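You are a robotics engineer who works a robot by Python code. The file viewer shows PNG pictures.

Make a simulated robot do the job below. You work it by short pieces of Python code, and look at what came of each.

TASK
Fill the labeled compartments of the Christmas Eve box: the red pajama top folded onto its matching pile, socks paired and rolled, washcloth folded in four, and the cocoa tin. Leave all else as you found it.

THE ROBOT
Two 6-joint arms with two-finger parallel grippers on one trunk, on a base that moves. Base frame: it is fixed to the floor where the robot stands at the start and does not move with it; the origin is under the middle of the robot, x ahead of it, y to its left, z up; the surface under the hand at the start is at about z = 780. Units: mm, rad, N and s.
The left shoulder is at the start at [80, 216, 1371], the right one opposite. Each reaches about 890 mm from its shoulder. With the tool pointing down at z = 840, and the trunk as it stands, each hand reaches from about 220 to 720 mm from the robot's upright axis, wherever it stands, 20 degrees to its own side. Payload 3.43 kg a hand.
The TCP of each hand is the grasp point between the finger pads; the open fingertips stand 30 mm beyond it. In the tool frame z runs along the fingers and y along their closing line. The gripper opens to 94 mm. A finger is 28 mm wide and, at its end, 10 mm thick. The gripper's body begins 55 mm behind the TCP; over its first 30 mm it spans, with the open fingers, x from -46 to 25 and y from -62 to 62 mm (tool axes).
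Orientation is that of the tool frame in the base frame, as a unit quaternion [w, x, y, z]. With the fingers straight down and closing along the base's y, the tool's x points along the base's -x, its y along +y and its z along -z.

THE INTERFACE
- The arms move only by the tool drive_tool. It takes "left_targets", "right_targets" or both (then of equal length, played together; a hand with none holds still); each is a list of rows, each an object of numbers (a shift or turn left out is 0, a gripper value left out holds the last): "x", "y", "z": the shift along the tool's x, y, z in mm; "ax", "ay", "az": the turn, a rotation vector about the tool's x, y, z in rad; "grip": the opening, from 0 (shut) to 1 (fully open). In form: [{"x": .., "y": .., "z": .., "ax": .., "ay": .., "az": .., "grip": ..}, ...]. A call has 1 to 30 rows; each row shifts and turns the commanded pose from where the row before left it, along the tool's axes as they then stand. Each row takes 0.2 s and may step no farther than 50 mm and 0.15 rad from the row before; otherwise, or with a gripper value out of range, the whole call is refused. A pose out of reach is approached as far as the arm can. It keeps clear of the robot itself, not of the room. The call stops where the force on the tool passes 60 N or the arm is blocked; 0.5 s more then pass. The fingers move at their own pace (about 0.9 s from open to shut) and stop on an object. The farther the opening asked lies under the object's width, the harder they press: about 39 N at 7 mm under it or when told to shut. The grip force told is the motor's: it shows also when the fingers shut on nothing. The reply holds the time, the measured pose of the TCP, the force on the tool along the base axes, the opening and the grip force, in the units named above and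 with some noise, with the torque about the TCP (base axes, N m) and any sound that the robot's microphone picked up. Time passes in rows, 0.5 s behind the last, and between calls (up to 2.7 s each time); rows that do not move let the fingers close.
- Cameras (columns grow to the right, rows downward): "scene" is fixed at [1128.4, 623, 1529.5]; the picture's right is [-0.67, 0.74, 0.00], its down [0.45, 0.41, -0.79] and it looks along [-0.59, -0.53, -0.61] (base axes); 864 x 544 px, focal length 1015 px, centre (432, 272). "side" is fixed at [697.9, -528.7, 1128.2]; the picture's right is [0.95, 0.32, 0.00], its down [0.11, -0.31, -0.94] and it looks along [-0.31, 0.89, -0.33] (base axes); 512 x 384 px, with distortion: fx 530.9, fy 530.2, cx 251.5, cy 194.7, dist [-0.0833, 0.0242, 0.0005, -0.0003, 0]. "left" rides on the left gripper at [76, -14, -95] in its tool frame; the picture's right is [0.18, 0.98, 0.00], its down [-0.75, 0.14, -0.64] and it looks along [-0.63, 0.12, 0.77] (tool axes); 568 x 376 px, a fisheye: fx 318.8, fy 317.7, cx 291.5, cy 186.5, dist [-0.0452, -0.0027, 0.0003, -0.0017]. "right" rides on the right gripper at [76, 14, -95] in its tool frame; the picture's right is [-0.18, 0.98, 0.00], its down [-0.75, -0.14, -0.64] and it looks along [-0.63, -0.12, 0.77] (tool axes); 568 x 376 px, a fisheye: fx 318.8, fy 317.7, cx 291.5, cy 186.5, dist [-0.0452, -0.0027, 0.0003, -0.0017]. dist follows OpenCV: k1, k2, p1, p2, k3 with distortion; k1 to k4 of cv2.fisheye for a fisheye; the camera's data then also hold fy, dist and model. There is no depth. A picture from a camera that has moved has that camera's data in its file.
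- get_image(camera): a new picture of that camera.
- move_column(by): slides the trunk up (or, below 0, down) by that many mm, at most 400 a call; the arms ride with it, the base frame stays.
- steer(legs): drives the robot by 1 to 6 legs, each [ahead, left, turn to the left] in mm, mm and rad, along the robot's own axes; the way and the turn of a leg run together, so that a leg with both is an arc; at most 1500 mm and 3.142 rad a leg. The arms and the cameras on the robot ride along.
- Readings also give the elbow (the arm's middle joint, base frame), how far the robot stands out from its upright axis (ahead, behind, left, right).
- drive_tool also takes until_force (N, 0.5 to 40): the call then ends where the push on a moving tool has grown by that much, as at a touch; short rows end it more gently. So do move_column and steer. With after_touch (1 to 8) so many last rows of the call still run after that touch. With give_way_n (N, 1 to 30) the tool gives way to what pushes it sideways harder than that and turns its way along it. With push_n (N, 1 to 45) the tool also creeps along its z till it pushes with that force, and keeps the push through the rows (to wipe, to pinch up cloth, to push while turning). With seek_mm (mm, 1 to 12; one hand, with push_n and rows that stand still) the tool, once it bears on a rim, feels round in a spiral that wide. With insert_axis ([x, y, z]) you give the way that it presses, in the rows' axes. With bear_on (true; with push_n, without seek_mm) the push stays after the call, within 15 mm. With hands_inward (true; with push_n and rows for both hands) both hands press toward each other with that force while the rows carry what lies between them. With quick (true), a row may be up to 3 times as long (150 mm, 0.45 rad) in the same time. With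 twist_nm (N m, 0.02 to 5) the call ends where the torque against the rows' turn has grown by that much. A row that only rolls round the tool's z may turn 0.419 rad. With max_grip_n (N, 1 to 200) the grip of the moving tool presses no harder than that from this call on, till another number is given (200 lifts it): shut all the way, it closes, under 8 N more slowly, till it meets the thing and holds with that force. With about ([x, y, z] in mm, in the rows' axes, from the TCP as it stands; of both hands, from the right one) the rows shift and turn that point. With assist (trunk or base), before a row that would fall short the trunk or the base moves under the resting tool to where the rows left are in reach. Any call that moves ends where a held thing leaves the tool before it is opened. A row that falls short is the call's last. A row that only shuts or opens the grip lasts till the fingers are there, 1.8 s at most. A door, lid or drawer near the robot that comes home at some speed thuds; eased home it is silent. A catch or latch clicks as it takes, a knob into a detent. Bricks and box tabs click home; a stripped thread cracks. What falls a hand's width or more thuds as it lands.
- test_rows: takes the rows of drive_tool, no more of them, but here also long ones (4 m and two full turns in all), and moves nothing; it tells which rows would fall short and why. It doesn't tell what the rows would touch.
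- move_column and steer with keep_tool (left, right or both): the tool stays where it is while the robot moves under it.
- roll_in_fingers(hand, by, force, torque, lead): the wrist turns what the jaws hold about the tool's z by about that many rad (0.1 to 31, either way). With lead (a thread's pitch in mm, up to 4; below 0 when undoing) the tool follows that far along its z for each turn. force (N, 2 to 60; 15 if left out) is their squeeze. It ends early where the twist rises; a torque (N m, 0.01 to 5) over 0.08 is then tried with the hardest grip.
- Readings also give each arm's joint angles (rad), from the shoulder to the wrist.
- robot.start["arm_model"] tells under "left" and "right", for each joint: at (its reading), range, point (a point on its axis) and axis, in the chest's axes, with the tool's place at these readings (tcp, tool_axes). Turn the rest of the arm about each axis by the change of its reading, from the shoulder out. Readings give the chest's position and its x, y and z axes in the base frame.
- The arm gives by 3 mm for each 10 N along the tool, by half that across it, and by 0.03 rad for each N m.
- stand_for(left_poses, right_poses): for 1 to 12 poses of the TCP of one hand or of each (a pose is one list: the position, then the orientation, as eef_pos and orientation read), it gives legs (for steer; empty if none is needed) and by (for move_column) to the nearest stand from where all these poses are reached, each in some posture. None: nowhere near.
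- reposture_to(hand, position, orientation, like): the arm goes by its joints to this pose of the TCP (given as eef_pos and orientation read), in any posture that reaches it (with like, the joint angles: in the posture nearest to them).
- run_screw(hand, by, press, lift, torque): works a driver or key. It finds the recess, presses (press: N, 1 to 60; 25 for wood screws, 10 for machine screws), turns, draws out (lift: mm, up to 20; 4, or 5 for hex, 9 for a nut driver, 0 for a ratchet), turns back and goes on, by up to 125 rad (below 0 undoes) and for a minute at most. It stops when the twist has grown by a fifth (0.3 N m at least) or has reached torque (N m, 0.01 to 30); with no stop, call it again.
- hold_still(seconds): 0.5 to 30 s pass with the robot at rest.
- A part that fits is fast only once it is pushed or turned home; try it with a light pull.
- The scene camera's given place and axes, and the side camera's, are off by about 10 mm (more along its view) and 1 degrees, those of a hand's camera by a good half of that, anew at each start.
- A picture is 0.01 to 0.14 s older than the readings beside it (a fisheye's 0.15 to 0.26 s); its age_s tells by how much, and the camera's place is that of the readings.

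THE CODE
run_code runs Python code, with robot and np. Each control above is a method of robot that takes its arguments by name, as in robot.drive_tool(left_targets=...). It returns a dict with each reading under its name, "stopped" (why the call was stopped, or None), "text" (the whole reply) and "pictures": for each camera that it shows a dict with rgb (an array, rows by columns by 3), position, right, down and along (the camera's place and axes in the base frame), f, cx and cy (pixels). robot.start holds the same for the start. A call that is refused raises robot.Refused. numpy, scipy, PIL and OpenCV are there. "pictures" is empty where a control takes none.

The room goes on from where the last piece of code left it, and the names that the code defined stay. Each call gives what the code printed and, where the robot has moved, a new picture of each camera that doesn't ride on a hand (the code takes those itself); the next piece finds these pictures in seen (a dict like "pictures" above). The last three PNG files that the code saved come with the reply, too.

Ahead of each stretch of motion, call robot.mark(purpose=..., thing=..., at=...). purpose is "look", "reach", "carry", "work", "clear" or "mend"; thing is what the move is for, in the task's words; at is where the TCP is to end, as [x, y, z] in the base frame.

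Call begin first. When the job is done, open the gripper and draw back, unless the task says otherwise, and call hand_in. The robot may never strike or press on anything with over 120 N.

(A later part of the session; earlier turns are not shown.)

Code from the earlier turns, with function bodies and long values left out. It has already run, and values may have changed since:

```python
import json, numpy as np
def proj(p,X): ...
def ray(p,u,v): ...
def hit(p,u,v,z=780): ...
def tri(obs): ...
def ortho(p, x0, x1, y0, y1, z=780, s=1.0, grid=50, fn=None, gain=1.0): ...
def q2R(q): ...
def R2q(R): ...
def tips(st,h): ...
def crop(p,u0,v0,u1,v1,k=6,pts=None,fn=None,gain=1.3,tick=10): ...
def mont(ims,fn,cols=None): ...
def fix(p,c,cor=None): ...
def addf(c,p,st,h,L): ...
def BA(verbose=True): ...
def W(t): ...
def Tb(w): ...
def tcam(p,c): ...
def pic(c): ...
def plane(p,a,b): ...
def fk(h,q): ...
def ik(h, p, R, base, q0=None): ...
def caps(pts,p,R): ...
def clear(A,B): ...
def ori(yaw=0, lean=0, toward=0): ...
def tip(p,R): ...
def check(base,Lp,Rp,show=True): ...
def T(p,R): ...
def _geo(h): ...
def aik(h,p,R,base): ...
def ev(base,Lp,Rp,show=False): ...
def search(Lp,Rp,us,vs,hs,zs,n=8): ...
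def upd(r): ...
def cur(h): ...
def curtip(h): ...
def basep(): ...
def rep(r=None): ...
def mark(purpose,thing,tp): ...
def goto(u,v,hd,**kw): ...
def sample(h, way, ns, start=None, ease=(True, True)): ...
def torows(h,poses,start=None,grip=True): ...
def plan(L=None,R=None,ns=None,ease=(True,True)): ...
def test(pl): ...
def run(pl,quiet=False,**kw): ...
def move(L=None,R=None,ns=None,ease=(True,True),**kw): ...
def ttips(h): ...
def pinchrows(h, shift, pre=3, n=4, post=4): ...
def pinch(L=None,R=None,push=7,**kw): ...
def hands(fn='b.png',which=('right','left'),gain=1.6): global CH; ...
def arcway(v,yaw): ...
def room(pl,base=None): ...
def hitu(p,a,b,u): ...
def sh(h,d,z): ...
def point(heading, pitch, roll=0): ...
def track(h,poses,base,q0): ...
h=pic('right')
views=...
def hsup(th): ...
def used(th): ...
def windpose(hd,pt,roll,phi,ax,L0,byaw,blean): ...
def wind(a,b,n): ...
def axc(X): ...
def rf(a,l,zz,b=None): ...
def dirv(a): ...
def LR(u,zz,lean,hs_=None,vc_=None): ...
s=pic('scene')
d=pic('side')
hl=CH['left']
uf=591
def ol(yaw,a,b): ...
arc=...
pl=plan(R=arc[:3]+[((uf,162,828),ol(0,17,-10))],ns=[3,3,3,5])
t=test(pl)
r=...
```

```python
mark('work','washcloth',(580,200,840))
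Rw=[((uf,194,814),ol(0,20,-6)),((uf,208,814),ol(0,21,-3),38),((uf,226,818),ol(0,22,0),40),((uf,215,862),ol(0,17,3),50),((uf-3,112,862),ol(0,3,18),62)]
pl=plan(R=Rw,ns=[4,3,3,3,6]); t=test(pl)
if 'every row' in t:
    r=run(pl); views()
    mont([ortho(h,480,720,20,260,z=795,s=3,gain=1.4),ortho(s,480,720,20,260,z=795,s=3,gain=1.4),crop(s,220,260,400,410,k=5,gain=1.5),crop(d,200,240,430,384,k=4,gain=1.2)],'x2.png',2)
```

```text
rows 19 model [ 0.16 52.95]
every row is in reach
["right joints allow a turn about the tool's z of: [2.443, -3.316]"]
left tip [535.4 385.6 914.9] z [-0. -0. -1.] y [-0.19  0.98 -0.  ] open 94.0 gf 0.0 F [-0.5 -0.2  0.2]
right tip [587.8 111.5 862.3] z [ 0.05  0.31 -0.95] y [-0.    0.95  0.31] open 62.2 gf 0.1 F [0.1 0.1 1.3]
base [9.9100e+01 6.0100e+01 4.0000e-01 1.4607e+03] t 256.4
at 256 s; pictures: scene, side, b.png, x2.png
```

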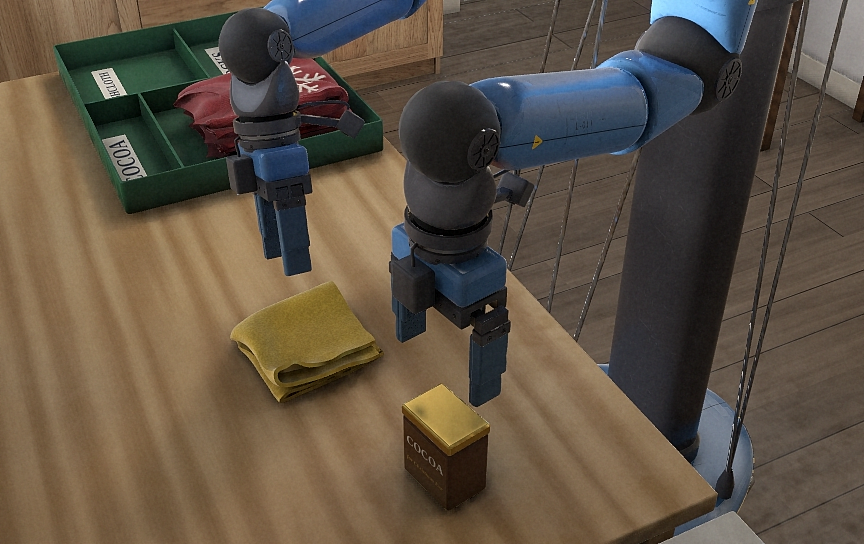

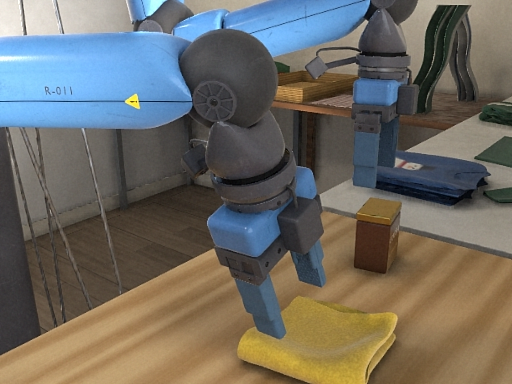

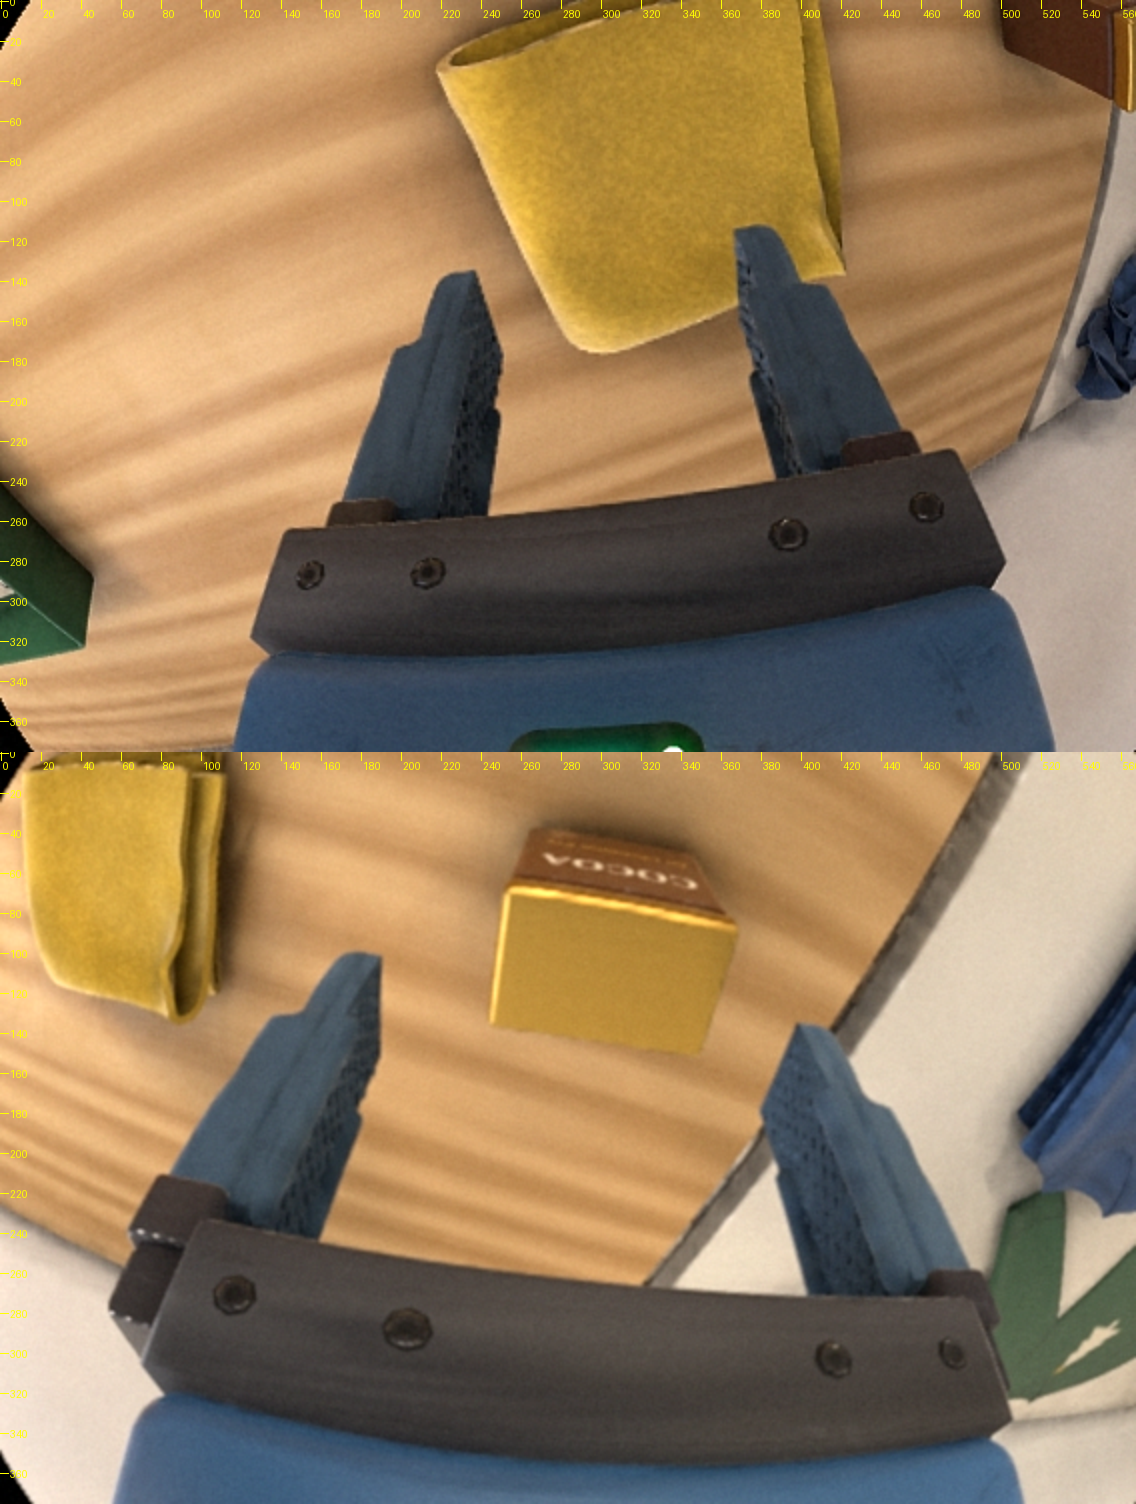

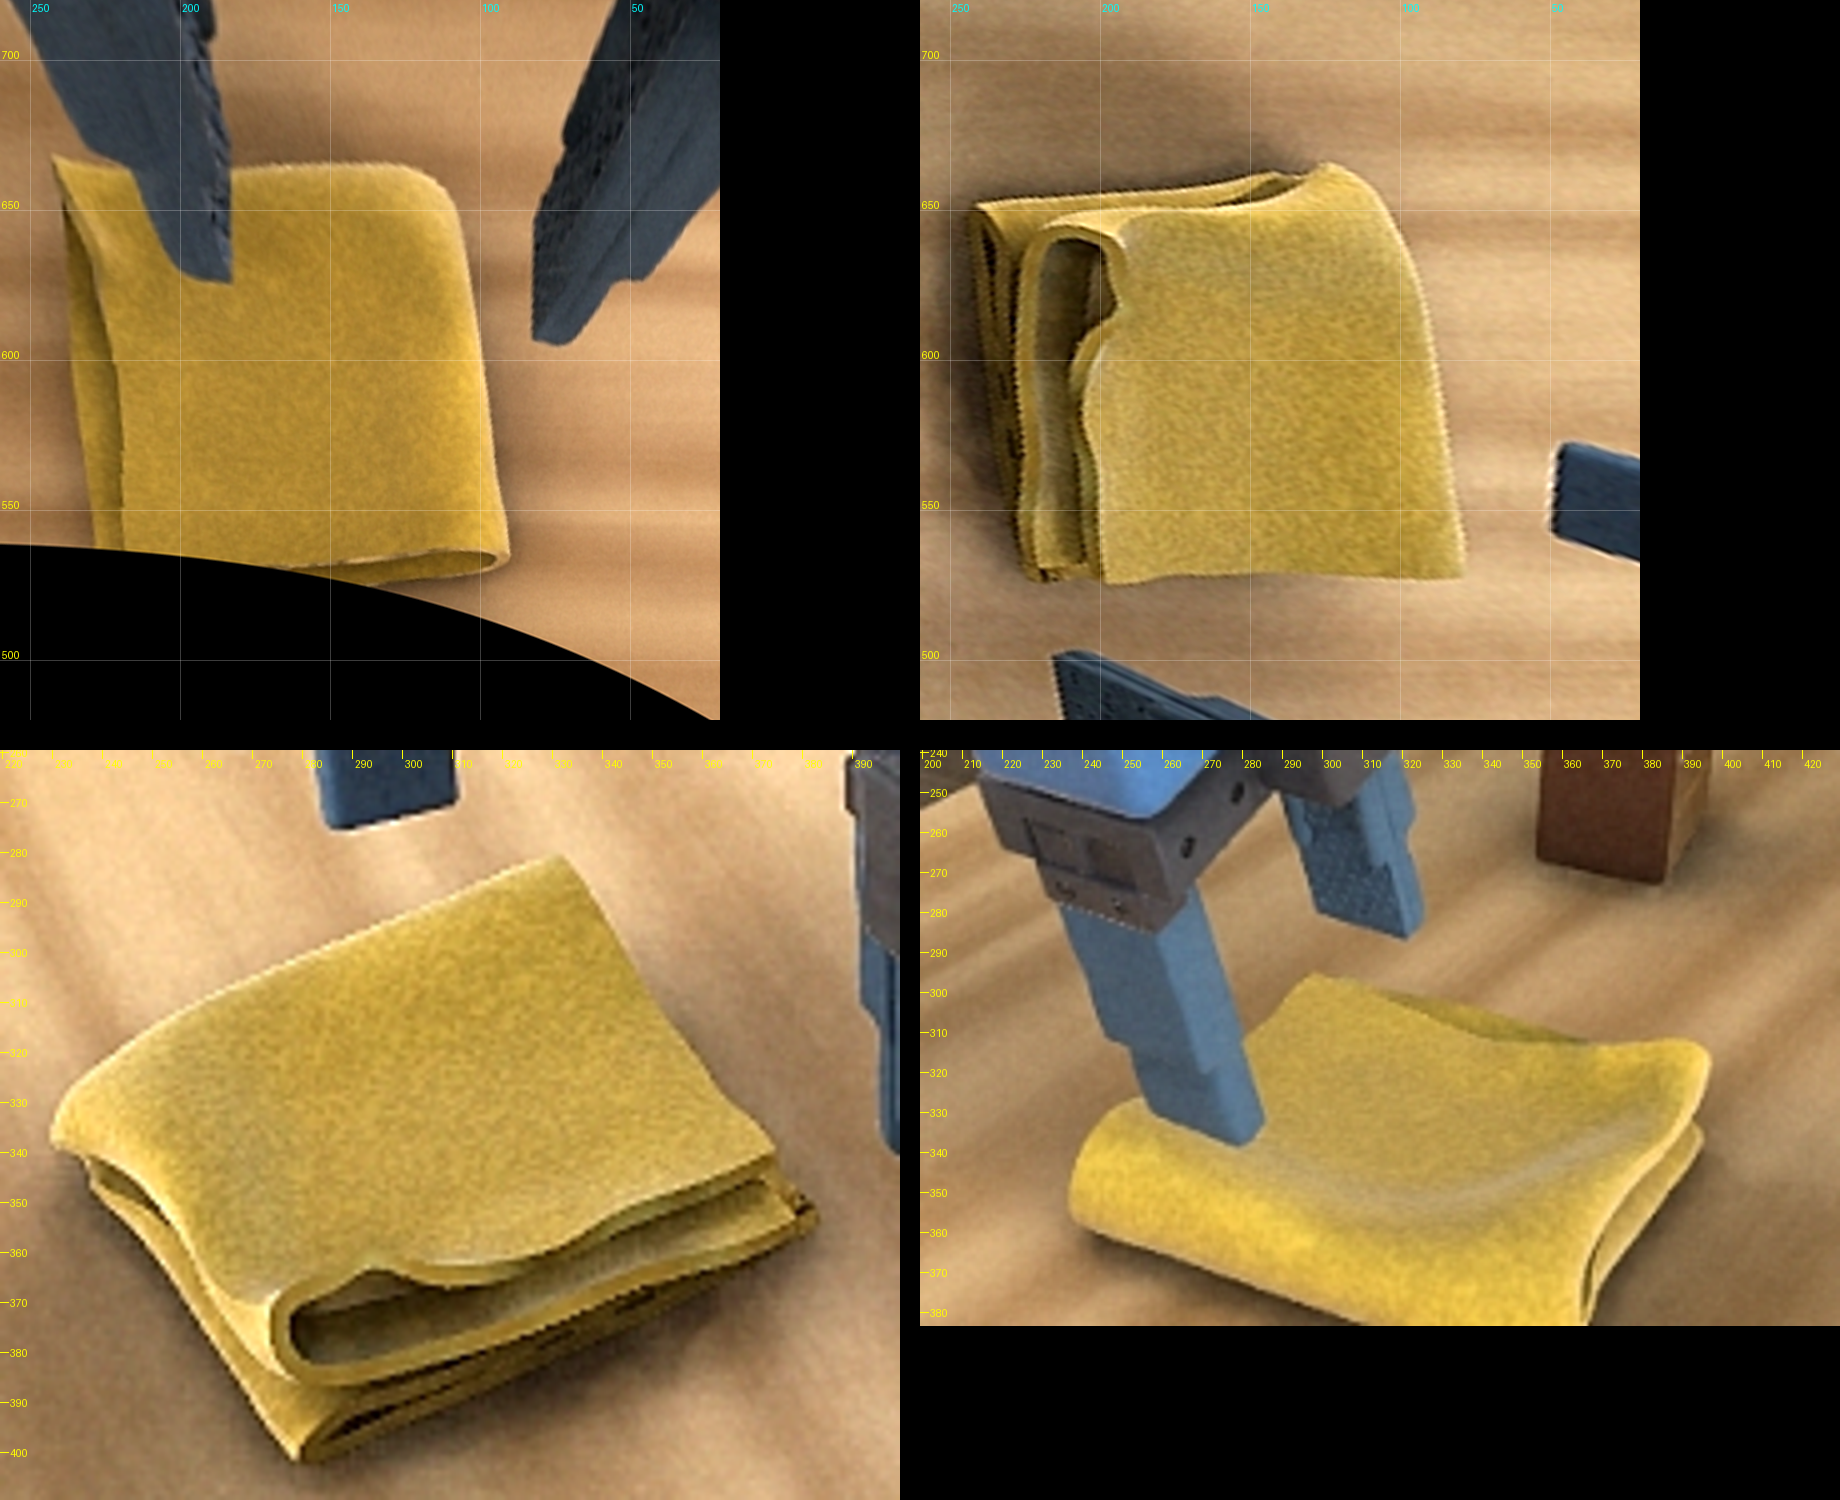

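```python
F=np.array([592.,99.]); nF=dirv(99); RF=ori(9,22,99); PF=F+25*nF
TC=np.array([541.4,396.2]); RT_=ori(11,0,0)
mark('reach','washcloth and cocoa tin',(*(PF-11*nF),824))
pl=plan(L=[((*TC,880),RT_),((*TC,818),RT_)],R=[((*(PF-7*nF),826),RF),((*PF,796.5),RF)],ns=[3,5]); t=test(pl)
if 'every row' in t:
    r=run(pl); views()
```

```text
rows 8 model [1.9000e-01 1.9101e+02]
every row is in reach
["left joints allow a turn about the tool's z of: [2.793, -3.142]", "right joints allow a turn about the tool's z of: [2.793, -3.142]"]
left tip [542.  396.6 817.4] z [ 0.  0. -1.] y [-0.19  0.98  0.  ] open 94.0 gf 0.1 F [-0.1 -0.   0.2]
right tip [588.2 124.  796.4] z [-0.06  0.37 -0.93] y [-0.14  0.92  0.37] open 62.2 gf 0.1 F [ 1.8 -0.5  2. ]
base [9.9100e+01 6.0100e+01 4.0000e-01 1.4607e+03] t 258.4
at 258 s; pictures: scene, side, b.png
```

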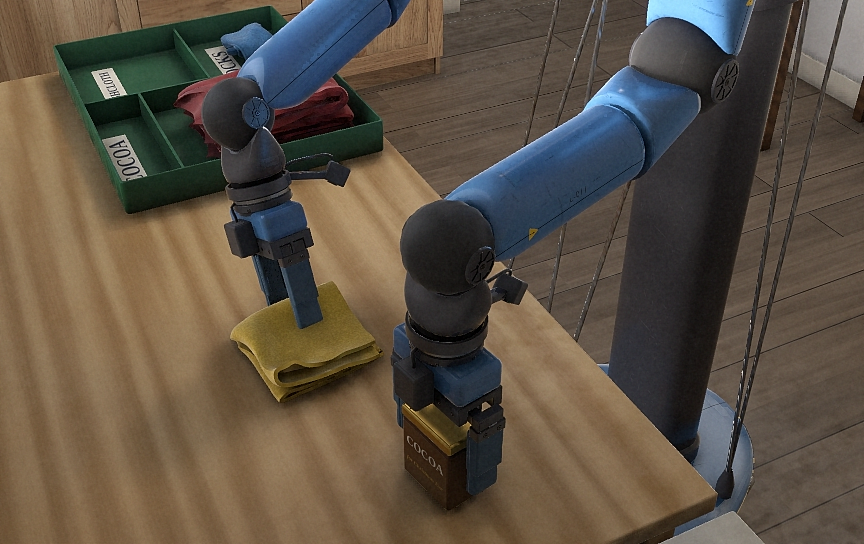

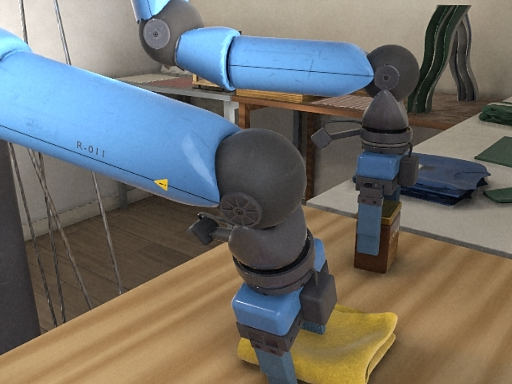

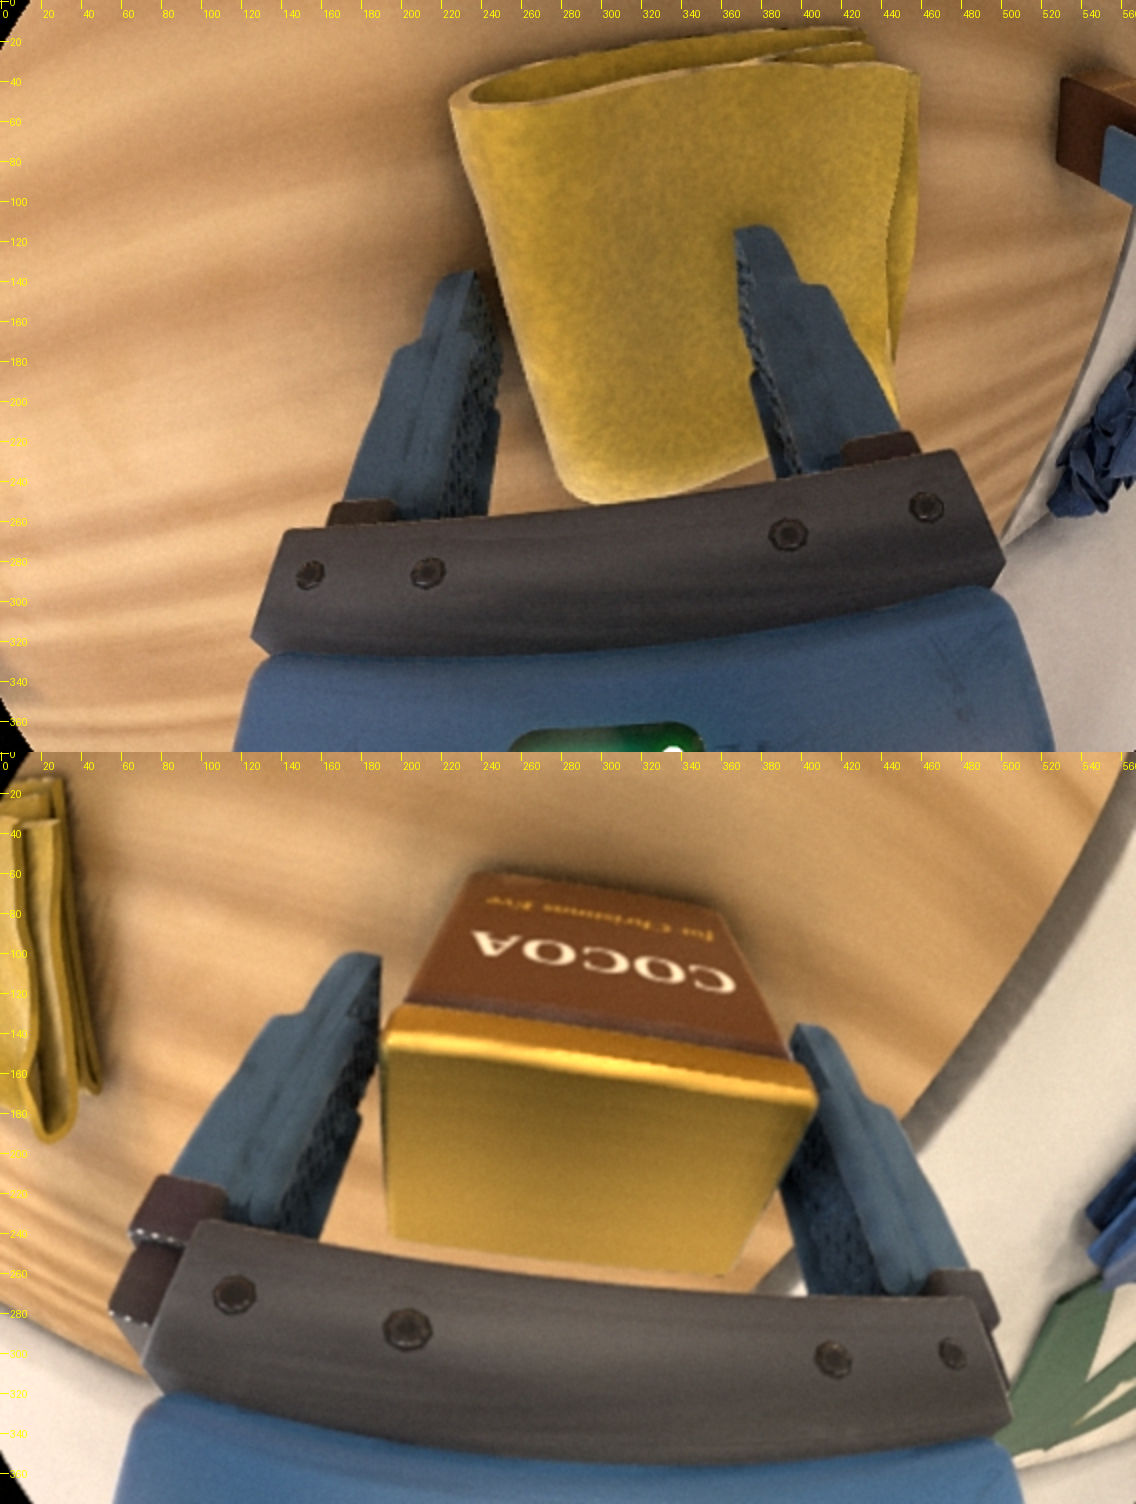

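```python
mark('work','washcloth and cocoa tin',(*(PF+4*nF),818))
pl=plan(L=[((*TC,818),RT_,62),((*TC,818),RT_,62)],R=[((*(PF+15*nF),790),RF,8),((*(PF+15*nF),790),RF,0)],ns=[5,3])
r=run(pl); views()
mont([crop(s,220,240,400,410,k=5,gain=1.5),crop(d,200,240,430,384,k=4,gain=1.2)],'x3.png',2)
```

```text
["left joints allow a turn about the tool's z of: [2.793, -3.142]", "right joints allow a turn about the tool's z of: [2.793, -3.142]"]
left tip [540.3 395.9 818.4] z [-0.  0. -1.] y [-0.19  0.98  0.  ] open 74.9 gf 38.4 F [ 0.3 -0.9  0.4]
right tip [587.5 138.3 792.7] z [-0.05  0.37 -0.93] y [-0.15  0.92  0.38] open 11.9 gf 24.5 F [ 2.7 -2.3  6.8]
base [9.9100e+01 6.0000e+01 4.0000e-01 1.4607e+03] t 260.4
at 260 s; pictures: scene, side, b.png, x3.png
```

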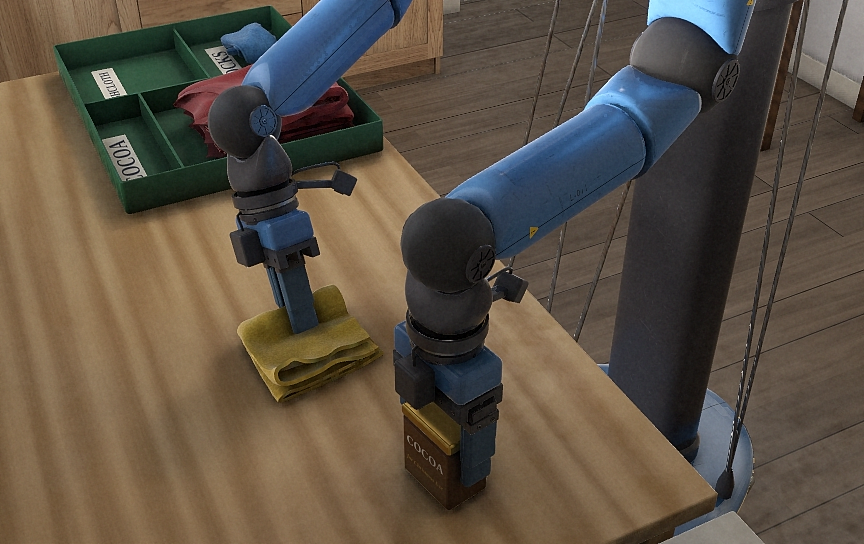

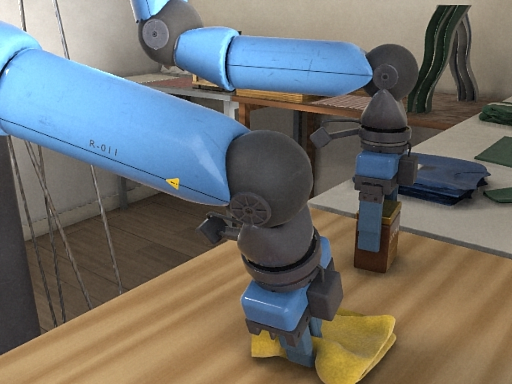

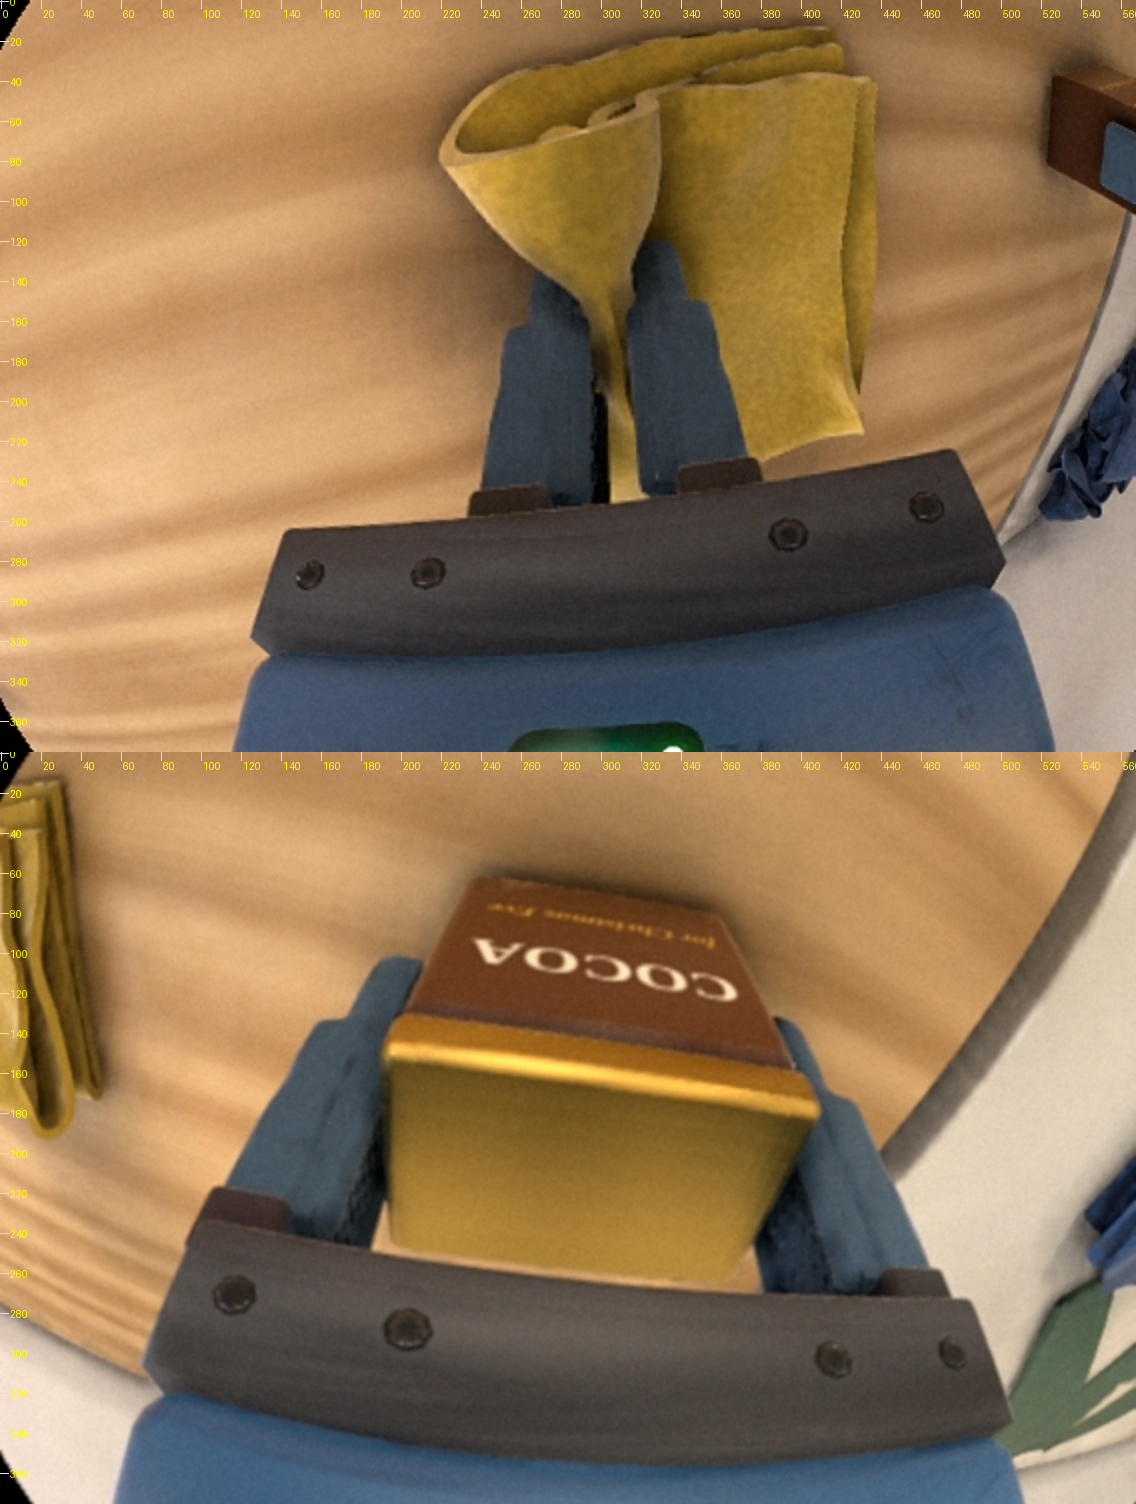

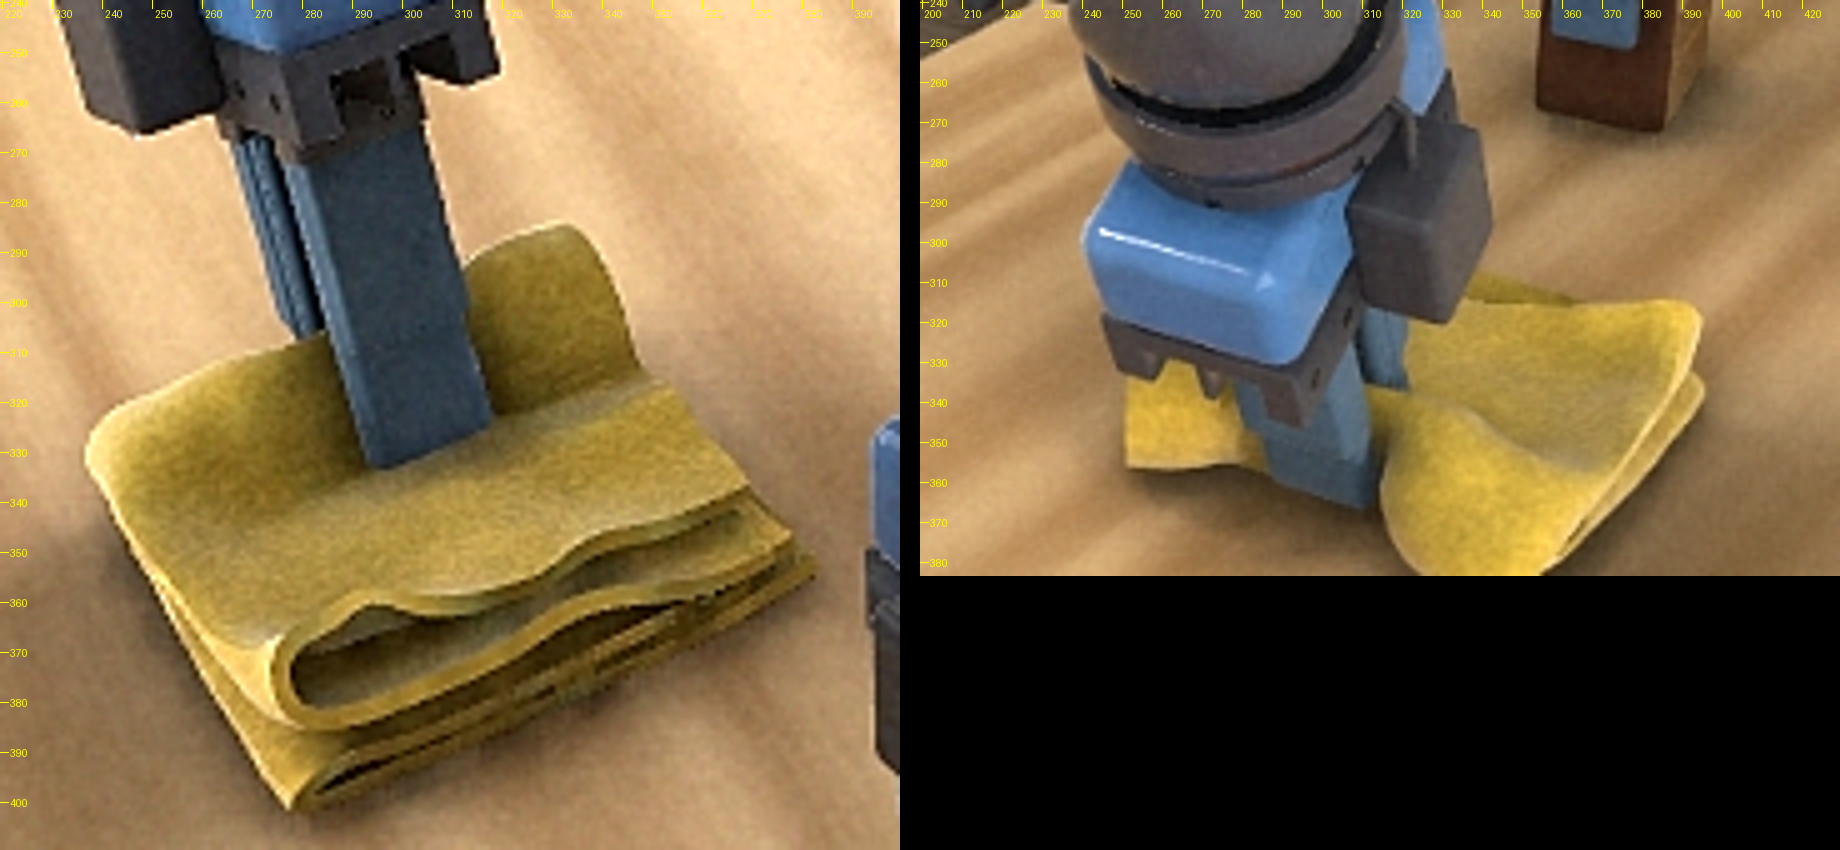

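```python
mark('carry','washcloth',(605,-170,1020))
Lw=[((541,395,865),RT_),((575,300,912),ori(7,0,0)),((640,170,915),ori(0,0,0))]
Rw=[((588,128,845),ori(8,28,98)),((596,30,945),ori(4,38,94)),((606,-165,995),ol(0,5,42))]
pl=plan(L=Lw,R=Rw,ns=[4,5,8]); t=test(pl); room(pl)
ev(basep(),[T(*w[:2]) for w in Lw],[T(*w[:2]) for w in Rw],True)
if 'every row' in t:
    r=run(pl); views()
```

```text
rows 17 model [5.0000e-02 1.8032e+02]
every row is in reach
room {'l:tin': 35}
L m 0.33 D 526.00 yaw 0.31 q2 0.07 q4 1.61 q6 1.68 q7 0.12 e[ 237.  296. 1102.] | R m 0.66 D 613.11 yaw 0.38 q2 0.31 q4 1.14 q6 1.35 q7 0.17 e[ 316.  -99. 1127.] | clear 197
L m 0.19 D 507.25 yaw 0.05 q2 0.12 q4 1.69 q6 1.82 q7 -0.06 e[ 259.  281. 1106.] | R m 0.32 D 540.60 yaw 0.09 q2 0.20 q4 1.54 q6 1.69 q7 0.12 e[ 288. -145. 1113.] | clear 208
L m 0.26 D 567.51 yaw -0.23 q2 0.34 q4 1.40 q6 1.74 q7 -0.23 e[ 329.  241. 1132.] | R m 0.05 D 527.96 yaw -0.40 q2 0.25 q4 1.60 q6 1.95 q7 -0.13 e[ 295. -202. 1118.] | clear 272
["left joints allow a turn about the tool's z of: [3.142, -2.793]", "right joints allow a turn about the tool's z of: [3.142, -2.793]"]
left tip [640.7 170.2 915. ] z [-0. -0. -1.] y [-0.  1. -0.] open 74.9 gf 38.4 F [-1.6 -0.1 -1. ]
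right tip [ 606.4 -164.4  992.7] z [ 0.07  0.66 -0.74] y [-0.03  0.75  0.66] open 10.4 gf 38.7 F [ 2.2 -2.5  0.2]
base [9.9100e+01 6.0100e+01 4.0000e-01 1.4607e+03] t 264.3
at 265 s; pictures: scene, side, b.png
```

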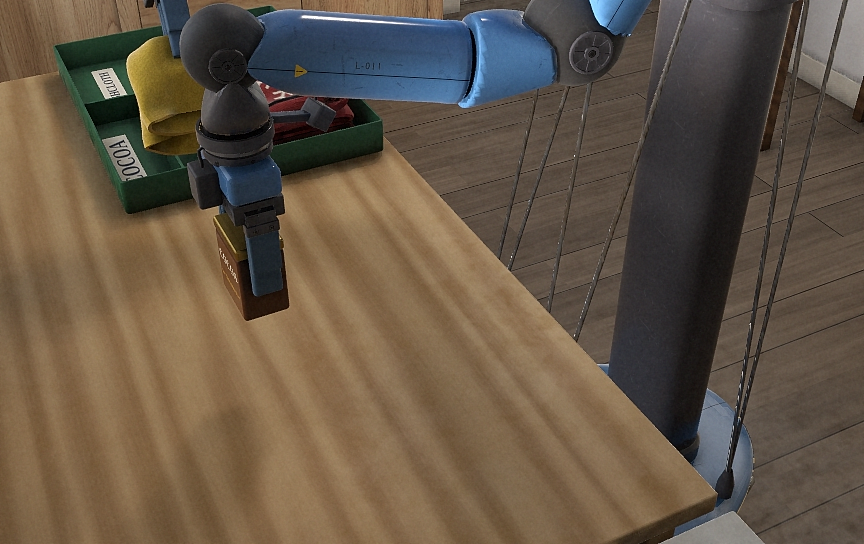

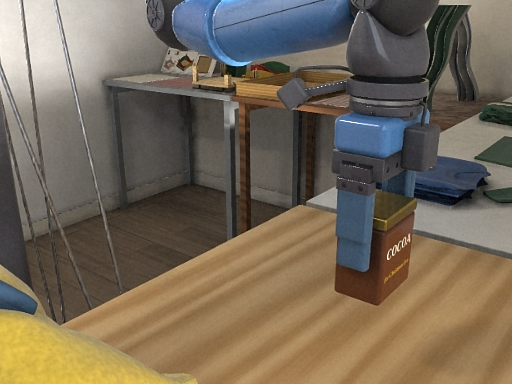

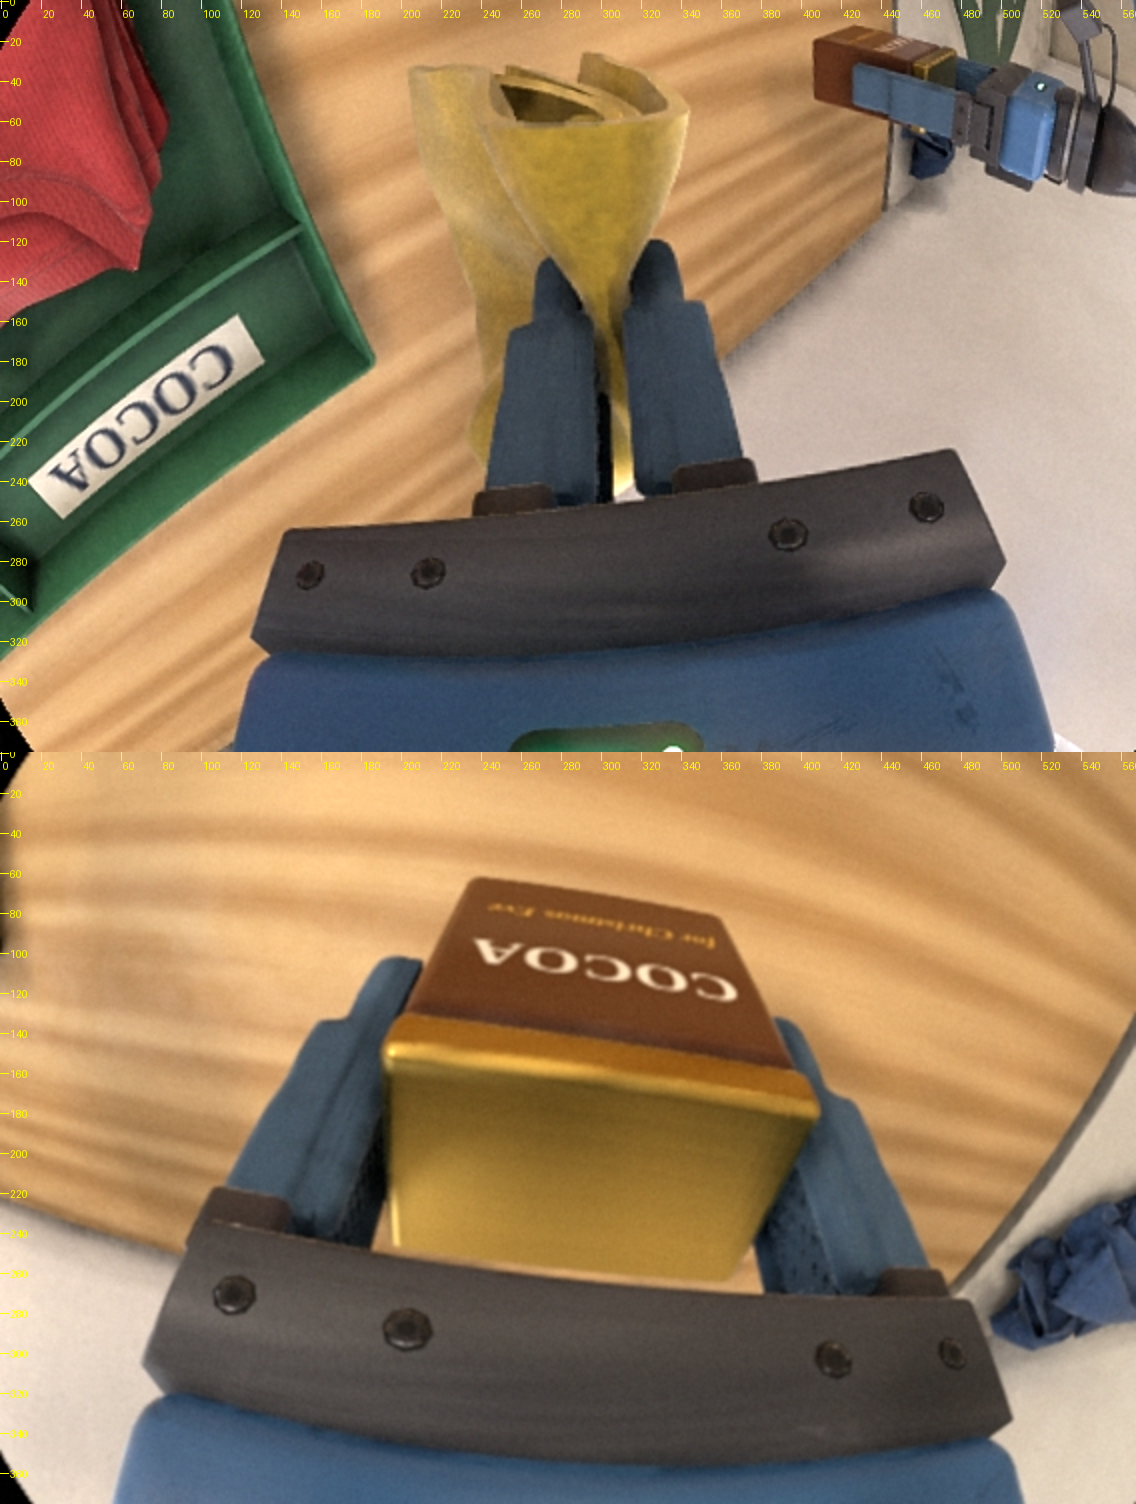

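```python
mont([crop(s,110,20,230,170,k=6,gain=1.6),crop(h,190,10,360,250,k=4,gain=1.3)],'x4.png',2)
print(tri([(s,144,148),(h,234,224)]))
print(proj(s,curtip('right')))
for zz in (890,900,910): print(hit(h,205,34,zz).round(0),hit(h,234,224,zz).round(0),hit(s,144,148,zz).round(0),hit(s,175,155,zz).round(0))
```

```text
(array([ 688.85326693, -179.25884407,  898.41979493]), [25.210952833088367, 25.210952833088516])
[183.11605106  57.40615025]
[ 558. -153.  890.] [ 731. -183.  890.] [ 674. -156.  890.] [ 644. -122.  890.]
[ 556. -157.  900.] [ 721. -186.  900.] [ 676. -138.  900.] [ 647. -105.  900.]
[ 554. -162.  910.] [ 710. -189.  910.] [ 679. -121.  910.] [650. -88. 910.]
at 265 s; pictures: x4.png
```

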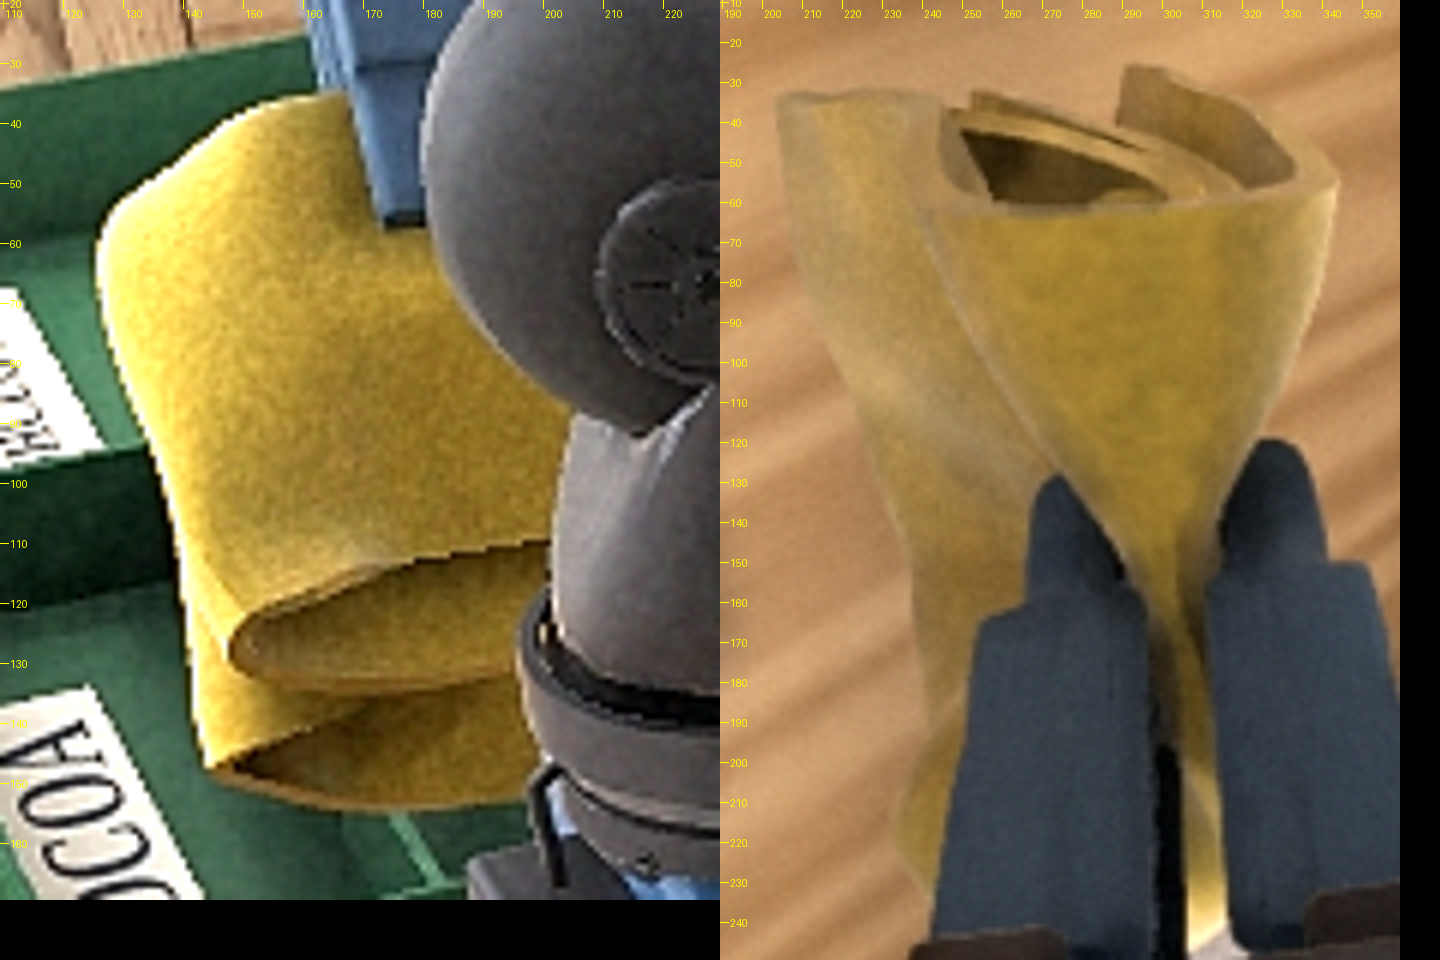

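```python
mark('carry','washcloth',(600,-560,1015))
r=goto(100,-315,0); views()
mont([ortho(h,480,740,-700,-400,z=819,s=3,gain=1.6),ortho(hl,480,740,-500,-150,z=819,s=2.6,gain=1.6),crop(s,40,0,290,130,k=4,gain=1.6)],'x5.png',2)
```

```text
left tip [ 642.9 -192.5  915.2] z [-0. -0. -1.] y [ 0.  1. -0.] open 74.9 gf 39.1 F [-0.5 -0.4 -2. ]
right tip [ 606.4 -527.   991.6] z [ 0.08  0.67 -0.74] y [-0.03  0.75  0.67] open 10.4 gf 39.4 F [ 2.  -2.7  0.4]
base [ 1.0340e+02 -3.0080e+02  3.0000e-01  1.4608e+03] t 268.2
at 268 s; pictures: scene, side, b.png, x5.png
```

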